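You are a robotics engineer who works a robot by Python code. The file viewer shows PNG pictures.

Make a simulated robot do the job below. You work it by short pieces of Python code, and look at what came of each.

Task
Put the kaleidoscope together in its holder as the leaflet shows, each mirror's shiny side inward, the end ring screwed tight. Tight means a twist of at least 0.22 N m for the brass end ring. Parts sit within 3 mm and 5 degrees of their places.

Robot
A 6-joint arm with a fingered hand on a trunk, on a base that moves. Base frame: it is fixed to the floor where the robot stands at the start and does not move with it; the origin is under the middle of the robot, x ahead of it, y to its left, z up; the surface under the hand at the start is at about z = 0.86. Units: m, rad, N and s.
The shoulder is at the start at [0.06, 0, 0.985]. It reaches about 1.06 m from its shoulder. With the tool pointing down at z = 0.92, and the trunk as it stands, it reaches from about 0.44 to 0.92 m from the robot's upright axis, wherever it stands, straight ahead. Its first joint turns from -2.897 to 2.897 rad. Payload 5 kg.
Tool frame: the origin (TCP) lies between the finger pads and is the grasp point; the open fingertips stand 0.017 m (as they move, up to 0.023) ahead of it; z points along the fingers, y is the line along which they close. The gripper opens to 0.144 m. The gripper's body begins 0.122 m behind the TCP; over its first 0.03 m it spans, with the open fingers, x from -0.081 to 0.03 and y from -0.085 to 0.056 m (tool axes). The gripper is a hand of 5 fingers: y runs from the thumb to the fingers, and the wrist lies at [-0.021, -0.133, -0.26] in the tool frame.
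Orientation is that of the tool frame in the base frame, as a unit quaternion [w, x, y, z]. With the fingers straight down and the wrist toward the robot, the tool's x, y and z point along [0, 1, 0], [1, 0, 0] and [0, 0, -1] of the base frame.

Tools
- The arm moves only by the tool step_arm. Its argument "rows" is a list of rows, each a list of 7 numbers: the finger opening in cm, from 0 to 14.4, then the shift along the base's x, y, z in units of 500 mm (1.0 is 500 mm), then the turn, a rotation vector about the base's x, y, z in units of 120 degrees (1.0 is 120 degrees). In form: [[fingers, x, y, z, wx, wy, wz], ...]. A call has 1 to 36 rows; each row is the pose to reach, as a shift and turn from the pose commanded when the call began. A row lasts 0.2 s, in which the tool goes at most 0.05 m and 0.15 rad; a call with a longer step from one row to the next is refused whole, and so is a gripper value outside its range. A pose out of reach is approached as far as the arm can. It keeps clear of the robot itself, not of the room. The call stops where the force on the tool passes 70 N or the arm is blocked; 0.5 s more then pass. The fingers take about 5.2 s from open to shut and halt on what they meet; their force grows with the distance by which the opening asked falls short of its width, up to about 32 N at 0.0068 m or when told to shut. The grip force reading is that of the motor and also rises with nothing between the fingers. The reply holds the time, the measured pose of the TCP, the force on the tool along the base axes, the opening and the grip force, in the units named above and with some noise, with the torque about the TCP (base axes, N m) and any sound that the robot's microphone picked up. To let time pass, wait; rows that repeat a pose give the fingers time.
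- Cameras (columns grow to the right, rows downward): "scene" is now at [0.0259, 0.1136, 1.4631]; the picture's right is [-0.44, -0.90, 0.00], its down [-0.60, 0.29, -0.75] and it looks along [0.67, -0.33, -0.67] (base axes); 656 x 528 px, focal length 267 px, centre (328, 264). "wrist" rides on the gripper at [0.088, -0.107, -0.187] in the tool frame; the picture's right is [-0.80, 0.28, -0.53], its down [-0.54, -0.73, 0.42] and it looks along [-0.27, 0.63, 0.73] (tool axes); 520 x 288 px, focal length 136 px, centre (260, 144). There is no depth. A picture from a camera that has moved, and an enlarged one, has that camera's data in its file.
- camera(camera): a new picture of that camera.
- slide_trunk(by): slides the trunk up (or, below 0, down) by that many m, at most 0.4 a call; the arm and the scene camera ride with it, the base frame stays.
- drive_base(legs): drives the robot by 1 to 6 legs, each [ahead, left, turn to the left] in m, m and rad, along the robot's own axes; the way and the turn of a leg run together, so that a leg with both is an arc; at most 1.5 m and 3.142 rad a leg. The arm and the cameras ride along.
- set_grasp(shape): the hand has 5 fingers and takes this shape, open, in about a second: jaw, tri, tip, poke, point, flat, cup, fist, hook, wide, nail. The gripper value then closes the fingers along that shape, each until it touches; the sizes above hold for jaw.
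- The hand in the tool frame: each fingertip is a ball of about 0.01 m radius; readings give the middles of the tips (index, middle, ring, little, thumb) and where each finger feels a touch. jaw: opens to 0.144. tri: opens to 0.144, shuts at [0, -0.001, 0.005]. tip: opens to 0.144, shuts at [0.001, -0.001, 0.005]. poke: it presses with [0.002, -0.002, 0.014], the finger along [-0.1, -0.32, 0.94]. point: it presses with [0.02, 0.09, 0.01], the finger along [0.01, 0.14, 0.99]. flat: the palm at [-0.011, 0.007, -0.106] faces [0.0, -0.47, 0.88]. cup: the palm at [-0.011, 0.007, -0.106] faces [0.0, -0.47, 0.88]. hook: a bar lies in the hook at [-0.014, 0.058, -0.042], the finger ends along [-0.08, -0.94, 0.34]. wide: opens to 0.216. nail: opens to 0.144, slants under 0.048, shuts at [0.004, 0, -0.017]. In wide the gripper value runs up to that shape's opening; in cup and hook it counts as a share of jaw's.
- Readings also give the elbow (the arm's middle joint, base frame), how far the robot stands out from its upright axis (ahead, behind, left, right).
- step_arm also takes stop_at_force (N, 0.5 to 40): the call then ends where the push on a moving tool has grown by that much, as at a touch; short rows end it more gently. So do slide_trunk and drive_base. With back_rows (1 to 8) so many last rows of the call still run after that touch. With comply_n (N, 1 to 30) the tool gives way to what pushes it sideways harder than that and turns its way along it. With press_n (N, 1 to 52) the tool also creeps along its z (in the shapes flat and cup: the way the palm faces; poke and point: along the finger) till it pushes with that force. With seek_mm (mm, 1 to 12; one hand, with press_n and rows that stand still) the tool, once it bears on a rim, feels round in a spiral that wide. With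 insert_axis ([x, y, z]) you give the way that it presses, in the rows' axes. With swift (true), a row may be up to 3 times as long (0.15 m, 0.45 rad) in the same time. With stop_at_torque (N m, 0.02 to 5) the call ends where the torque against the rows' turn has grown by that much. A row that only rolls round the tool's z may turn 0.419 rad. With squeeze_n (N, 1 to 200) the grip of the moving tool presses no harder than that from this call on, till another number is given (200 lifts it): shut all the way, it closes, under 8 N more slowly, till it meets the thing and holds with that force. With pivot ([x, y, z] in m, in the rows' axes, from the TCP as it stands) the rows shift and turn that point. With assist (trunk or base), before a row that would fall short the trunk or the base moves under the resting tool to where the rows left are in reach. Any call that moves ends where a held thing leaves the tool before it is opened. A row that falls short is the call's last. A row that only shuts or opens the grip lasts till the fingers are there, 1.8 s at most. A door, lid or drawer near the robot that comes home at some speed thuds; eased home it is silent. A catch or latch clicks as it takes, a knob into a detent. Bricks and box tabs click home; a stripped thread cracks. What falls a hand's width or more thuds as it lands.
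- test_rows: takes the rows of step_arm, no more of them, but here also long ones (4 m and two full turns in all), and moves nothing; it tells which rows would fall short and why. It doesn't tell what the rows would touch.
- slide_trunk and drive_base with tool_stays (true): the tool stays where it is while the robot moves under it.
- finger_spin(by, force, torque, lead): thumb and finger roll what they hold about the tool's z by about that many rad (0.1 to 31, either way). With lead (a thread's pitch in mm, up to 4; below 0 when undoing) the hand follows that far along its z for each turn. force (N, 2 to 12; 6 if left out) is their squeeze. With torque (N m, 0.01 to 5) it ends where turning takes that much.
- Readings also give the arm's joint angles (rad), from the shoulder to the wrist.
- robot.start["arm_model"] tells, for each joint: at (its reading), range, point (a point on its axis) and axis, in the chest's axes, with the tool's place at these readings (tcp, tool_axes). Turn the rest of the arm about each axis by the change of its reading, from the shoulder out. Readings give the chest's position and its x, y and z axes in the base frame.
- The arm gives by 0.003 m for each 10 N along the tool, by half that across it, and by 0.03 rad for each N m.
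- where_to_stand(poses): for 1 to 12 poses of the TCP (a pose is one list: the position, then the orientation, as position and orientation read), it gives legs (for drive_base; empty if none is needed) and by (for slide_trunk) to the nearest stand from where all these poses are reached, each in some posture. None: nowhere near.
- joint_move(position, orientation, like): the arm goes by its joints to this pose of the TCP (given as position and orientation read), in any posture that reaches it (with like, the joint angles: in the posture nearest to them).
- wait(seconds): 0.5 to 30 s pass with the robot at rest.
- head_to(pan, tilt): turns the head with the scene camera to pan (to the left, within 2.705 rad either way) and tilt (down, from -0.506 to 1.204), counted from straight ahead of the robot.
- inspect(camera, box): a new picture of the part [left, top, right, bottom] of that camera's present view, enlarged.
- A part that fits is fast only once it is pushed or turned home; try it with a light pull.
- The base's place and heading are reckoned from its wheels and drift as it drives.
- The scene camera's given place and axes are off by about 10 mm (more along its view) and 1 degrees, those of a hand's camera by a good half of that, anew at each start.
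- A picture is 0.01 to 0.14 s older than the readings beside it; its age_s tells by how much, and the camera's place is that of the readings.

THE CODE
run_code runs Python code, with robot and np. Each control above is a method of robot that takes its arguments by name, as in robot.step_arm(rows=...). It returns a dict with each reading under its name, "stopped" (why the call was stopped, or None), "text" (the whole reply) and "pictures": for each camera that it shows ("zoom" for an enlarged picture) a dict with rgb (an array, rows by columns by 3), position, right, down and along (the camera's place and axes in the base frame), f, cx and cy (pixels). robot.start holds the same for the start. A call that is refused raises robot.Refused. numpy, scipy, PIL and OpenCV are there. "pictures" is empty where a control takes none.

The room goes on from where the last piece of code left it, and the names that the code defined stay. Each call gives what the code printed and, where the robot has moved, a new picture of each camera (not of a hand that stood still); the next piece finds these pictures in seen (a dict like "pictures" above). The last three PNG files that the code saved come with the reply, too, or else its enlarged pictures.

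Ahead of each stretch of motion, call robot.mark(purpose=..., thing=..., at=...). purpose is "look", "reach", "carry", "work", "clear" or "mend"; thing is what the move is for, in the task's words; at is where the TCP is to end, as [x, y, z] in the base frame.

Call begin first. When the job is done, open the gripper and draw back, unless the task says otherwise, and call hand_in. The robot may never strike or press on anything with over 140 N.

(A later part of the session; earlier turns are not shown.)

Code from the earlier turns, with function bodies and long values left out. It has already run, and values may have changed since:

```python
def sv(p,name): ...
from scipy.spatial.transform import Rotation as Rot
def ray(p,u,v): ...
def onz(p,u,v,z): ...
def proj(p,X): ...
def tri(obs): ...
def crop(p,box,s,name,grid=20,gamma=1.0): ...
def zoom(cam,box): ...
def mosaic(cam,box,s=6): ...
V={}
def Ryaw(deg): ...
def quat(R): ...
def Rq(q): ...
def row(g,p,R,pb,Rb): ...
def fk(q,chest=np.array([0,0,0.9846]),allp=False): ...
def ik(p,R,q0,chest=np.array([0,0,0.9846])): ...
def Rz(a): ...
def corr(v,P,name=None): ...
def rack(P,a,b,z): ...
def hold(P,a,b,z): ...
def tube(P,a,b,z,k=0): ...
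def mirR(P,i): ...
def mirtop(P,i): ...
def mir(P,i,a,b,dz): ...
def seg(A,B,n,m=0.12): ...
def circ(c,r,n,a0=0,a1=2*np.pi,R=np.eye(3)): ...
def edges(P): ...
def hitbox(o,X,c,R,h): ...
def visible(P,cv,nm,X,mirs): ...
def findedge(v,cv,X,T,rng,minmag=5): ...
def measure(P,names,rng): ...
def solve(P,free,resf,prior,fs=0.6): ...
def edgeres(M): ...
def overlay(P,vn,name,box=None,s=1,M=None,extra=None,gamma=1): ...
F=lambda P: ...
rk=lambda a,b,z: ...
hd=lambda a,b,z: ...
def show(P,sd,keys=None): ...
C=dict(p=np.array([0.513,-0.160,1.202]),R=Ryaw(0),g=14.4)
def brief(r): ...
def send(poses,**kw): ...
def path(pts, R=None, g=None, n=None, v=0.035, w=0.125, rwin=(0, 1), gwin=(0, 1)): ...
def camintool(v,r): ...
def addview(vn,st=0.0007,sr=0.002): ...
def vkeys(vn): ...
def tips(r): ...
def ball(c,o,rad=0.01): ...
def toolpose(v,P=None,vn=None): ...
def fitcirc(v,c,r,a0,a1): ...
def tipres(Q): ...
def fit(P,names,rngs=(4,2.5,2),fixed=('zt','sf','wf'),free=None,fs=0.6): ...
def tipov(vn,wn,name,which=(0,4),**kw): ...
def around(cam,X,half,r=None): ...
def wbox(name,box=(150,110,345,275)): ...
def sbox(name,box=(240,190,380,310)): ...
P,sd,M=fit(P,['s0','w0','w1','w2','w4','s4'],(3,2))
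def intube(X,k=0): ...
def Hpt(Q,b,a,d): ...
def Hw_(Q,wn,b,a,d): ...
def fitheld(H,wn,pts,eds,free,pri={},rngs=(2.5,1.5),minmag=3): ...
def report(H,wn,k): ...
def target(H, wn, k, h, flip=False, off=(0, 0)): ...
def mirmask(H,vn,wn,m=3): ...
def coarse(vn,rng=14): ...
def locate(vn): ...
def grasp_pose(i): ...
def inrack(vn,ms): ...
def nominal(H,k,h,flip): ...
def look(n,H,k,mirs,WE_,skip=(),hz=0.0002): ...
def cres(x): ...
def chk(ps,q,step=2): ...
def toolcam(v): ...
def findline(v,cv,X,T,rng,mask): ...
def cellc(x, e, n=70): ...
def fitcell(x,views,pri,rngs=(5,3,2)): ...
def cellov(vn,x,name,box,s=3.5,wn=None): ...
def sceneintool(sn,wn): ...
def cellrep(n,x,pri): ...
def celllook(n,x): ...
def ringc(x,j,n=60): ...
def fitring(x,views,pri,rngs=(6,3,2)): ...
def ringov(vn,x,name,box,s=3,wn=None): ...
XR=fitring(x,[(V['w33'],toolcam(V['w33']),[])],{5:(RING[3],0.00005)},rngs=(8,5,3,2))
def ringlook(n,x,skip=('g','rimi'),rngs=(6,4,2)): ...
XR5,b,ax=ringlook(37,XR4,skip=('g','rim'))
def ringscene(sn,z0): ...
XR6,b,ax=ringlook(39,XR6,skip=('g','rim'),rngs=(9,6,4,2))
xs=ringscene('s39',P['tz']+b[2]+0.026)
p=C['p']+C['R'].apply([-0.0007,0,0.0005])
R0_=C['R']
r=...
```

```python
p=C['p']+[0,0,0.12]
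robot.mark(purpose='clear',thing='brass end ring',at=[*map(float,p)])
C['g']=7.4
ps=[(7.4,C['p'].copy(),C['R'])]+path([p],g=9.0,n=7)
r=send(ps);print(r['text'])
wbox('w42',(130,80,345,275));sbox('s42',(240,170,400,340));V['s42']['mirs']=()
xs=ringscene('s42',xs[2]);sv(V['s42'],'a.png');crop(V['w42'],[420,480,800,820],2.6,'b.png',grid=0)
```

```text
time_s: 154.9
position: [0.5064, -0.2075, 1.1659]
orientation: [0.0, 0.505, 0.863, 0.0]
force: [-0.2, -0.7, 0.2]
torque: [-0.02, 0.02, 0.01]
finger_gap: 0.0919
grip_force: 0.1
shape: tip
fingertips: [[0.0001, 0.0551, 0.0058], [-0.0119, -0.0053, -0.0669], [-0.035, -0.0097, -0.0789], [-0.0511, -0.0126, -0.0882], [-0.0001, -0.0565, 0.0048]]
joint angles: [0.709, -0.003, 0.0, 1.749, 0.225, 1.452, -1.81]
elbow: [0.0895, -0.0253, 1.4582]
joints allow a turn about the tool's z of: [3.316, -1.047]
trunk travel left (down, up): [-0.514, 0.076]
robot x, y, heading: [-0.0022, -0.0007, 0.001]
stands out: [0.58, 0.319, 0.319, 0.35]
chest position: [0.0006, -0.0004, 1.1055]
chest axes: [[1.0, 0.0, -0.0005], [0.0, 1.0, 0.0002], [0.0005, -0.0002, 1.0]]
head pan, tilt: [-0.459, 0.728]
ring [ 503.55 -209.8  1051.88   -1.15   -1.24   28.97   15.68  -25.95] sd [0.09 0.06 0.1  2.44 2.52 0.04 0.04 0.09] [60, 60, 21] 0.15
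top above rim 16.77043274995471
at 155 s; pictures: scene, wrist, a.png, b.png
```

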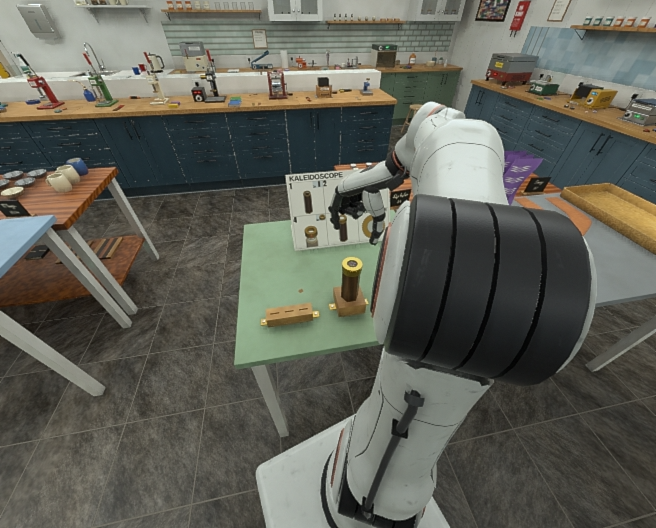

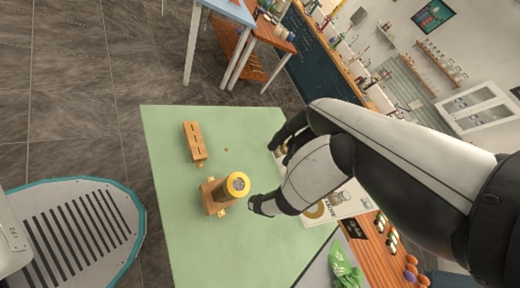

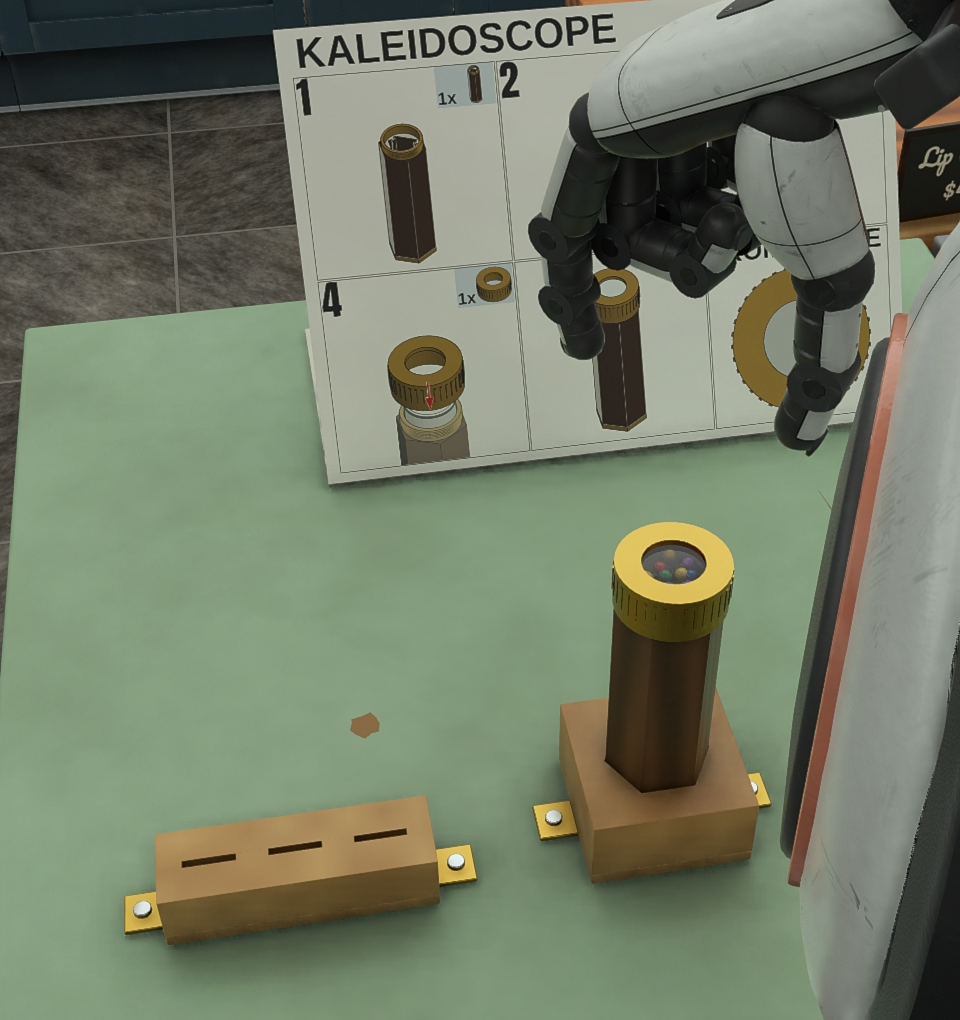

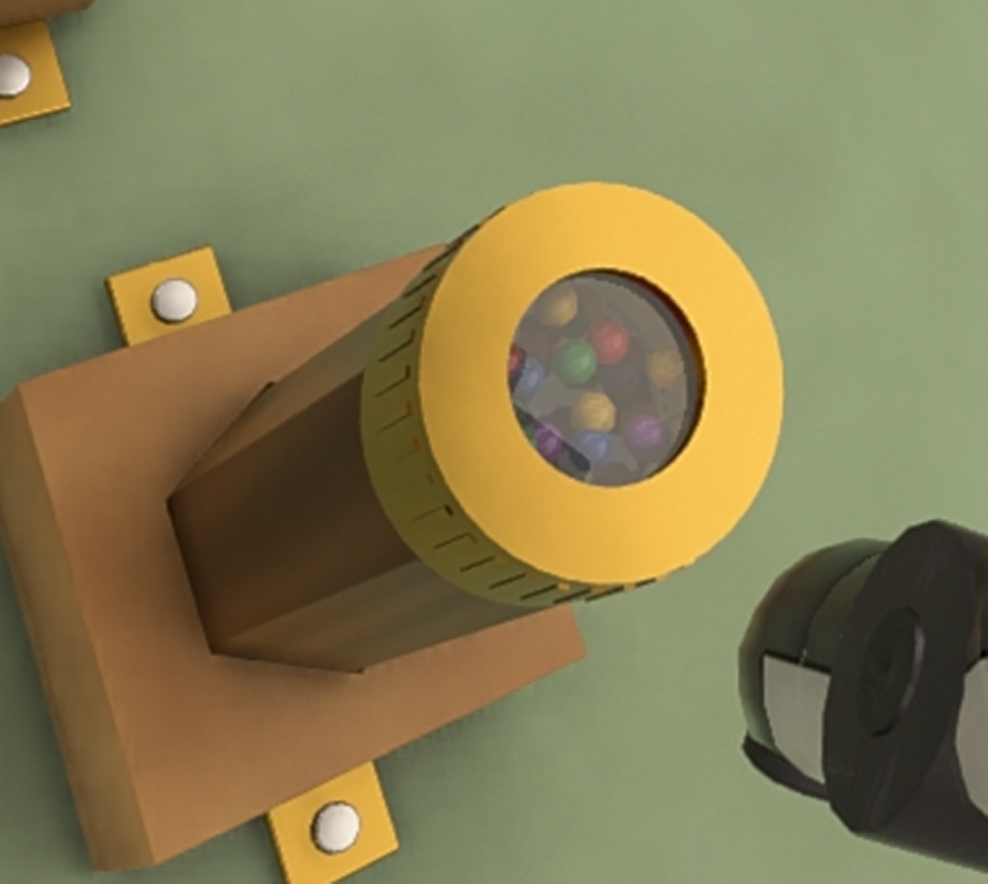

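Request:
hand_in()

```text
Handed in.
```

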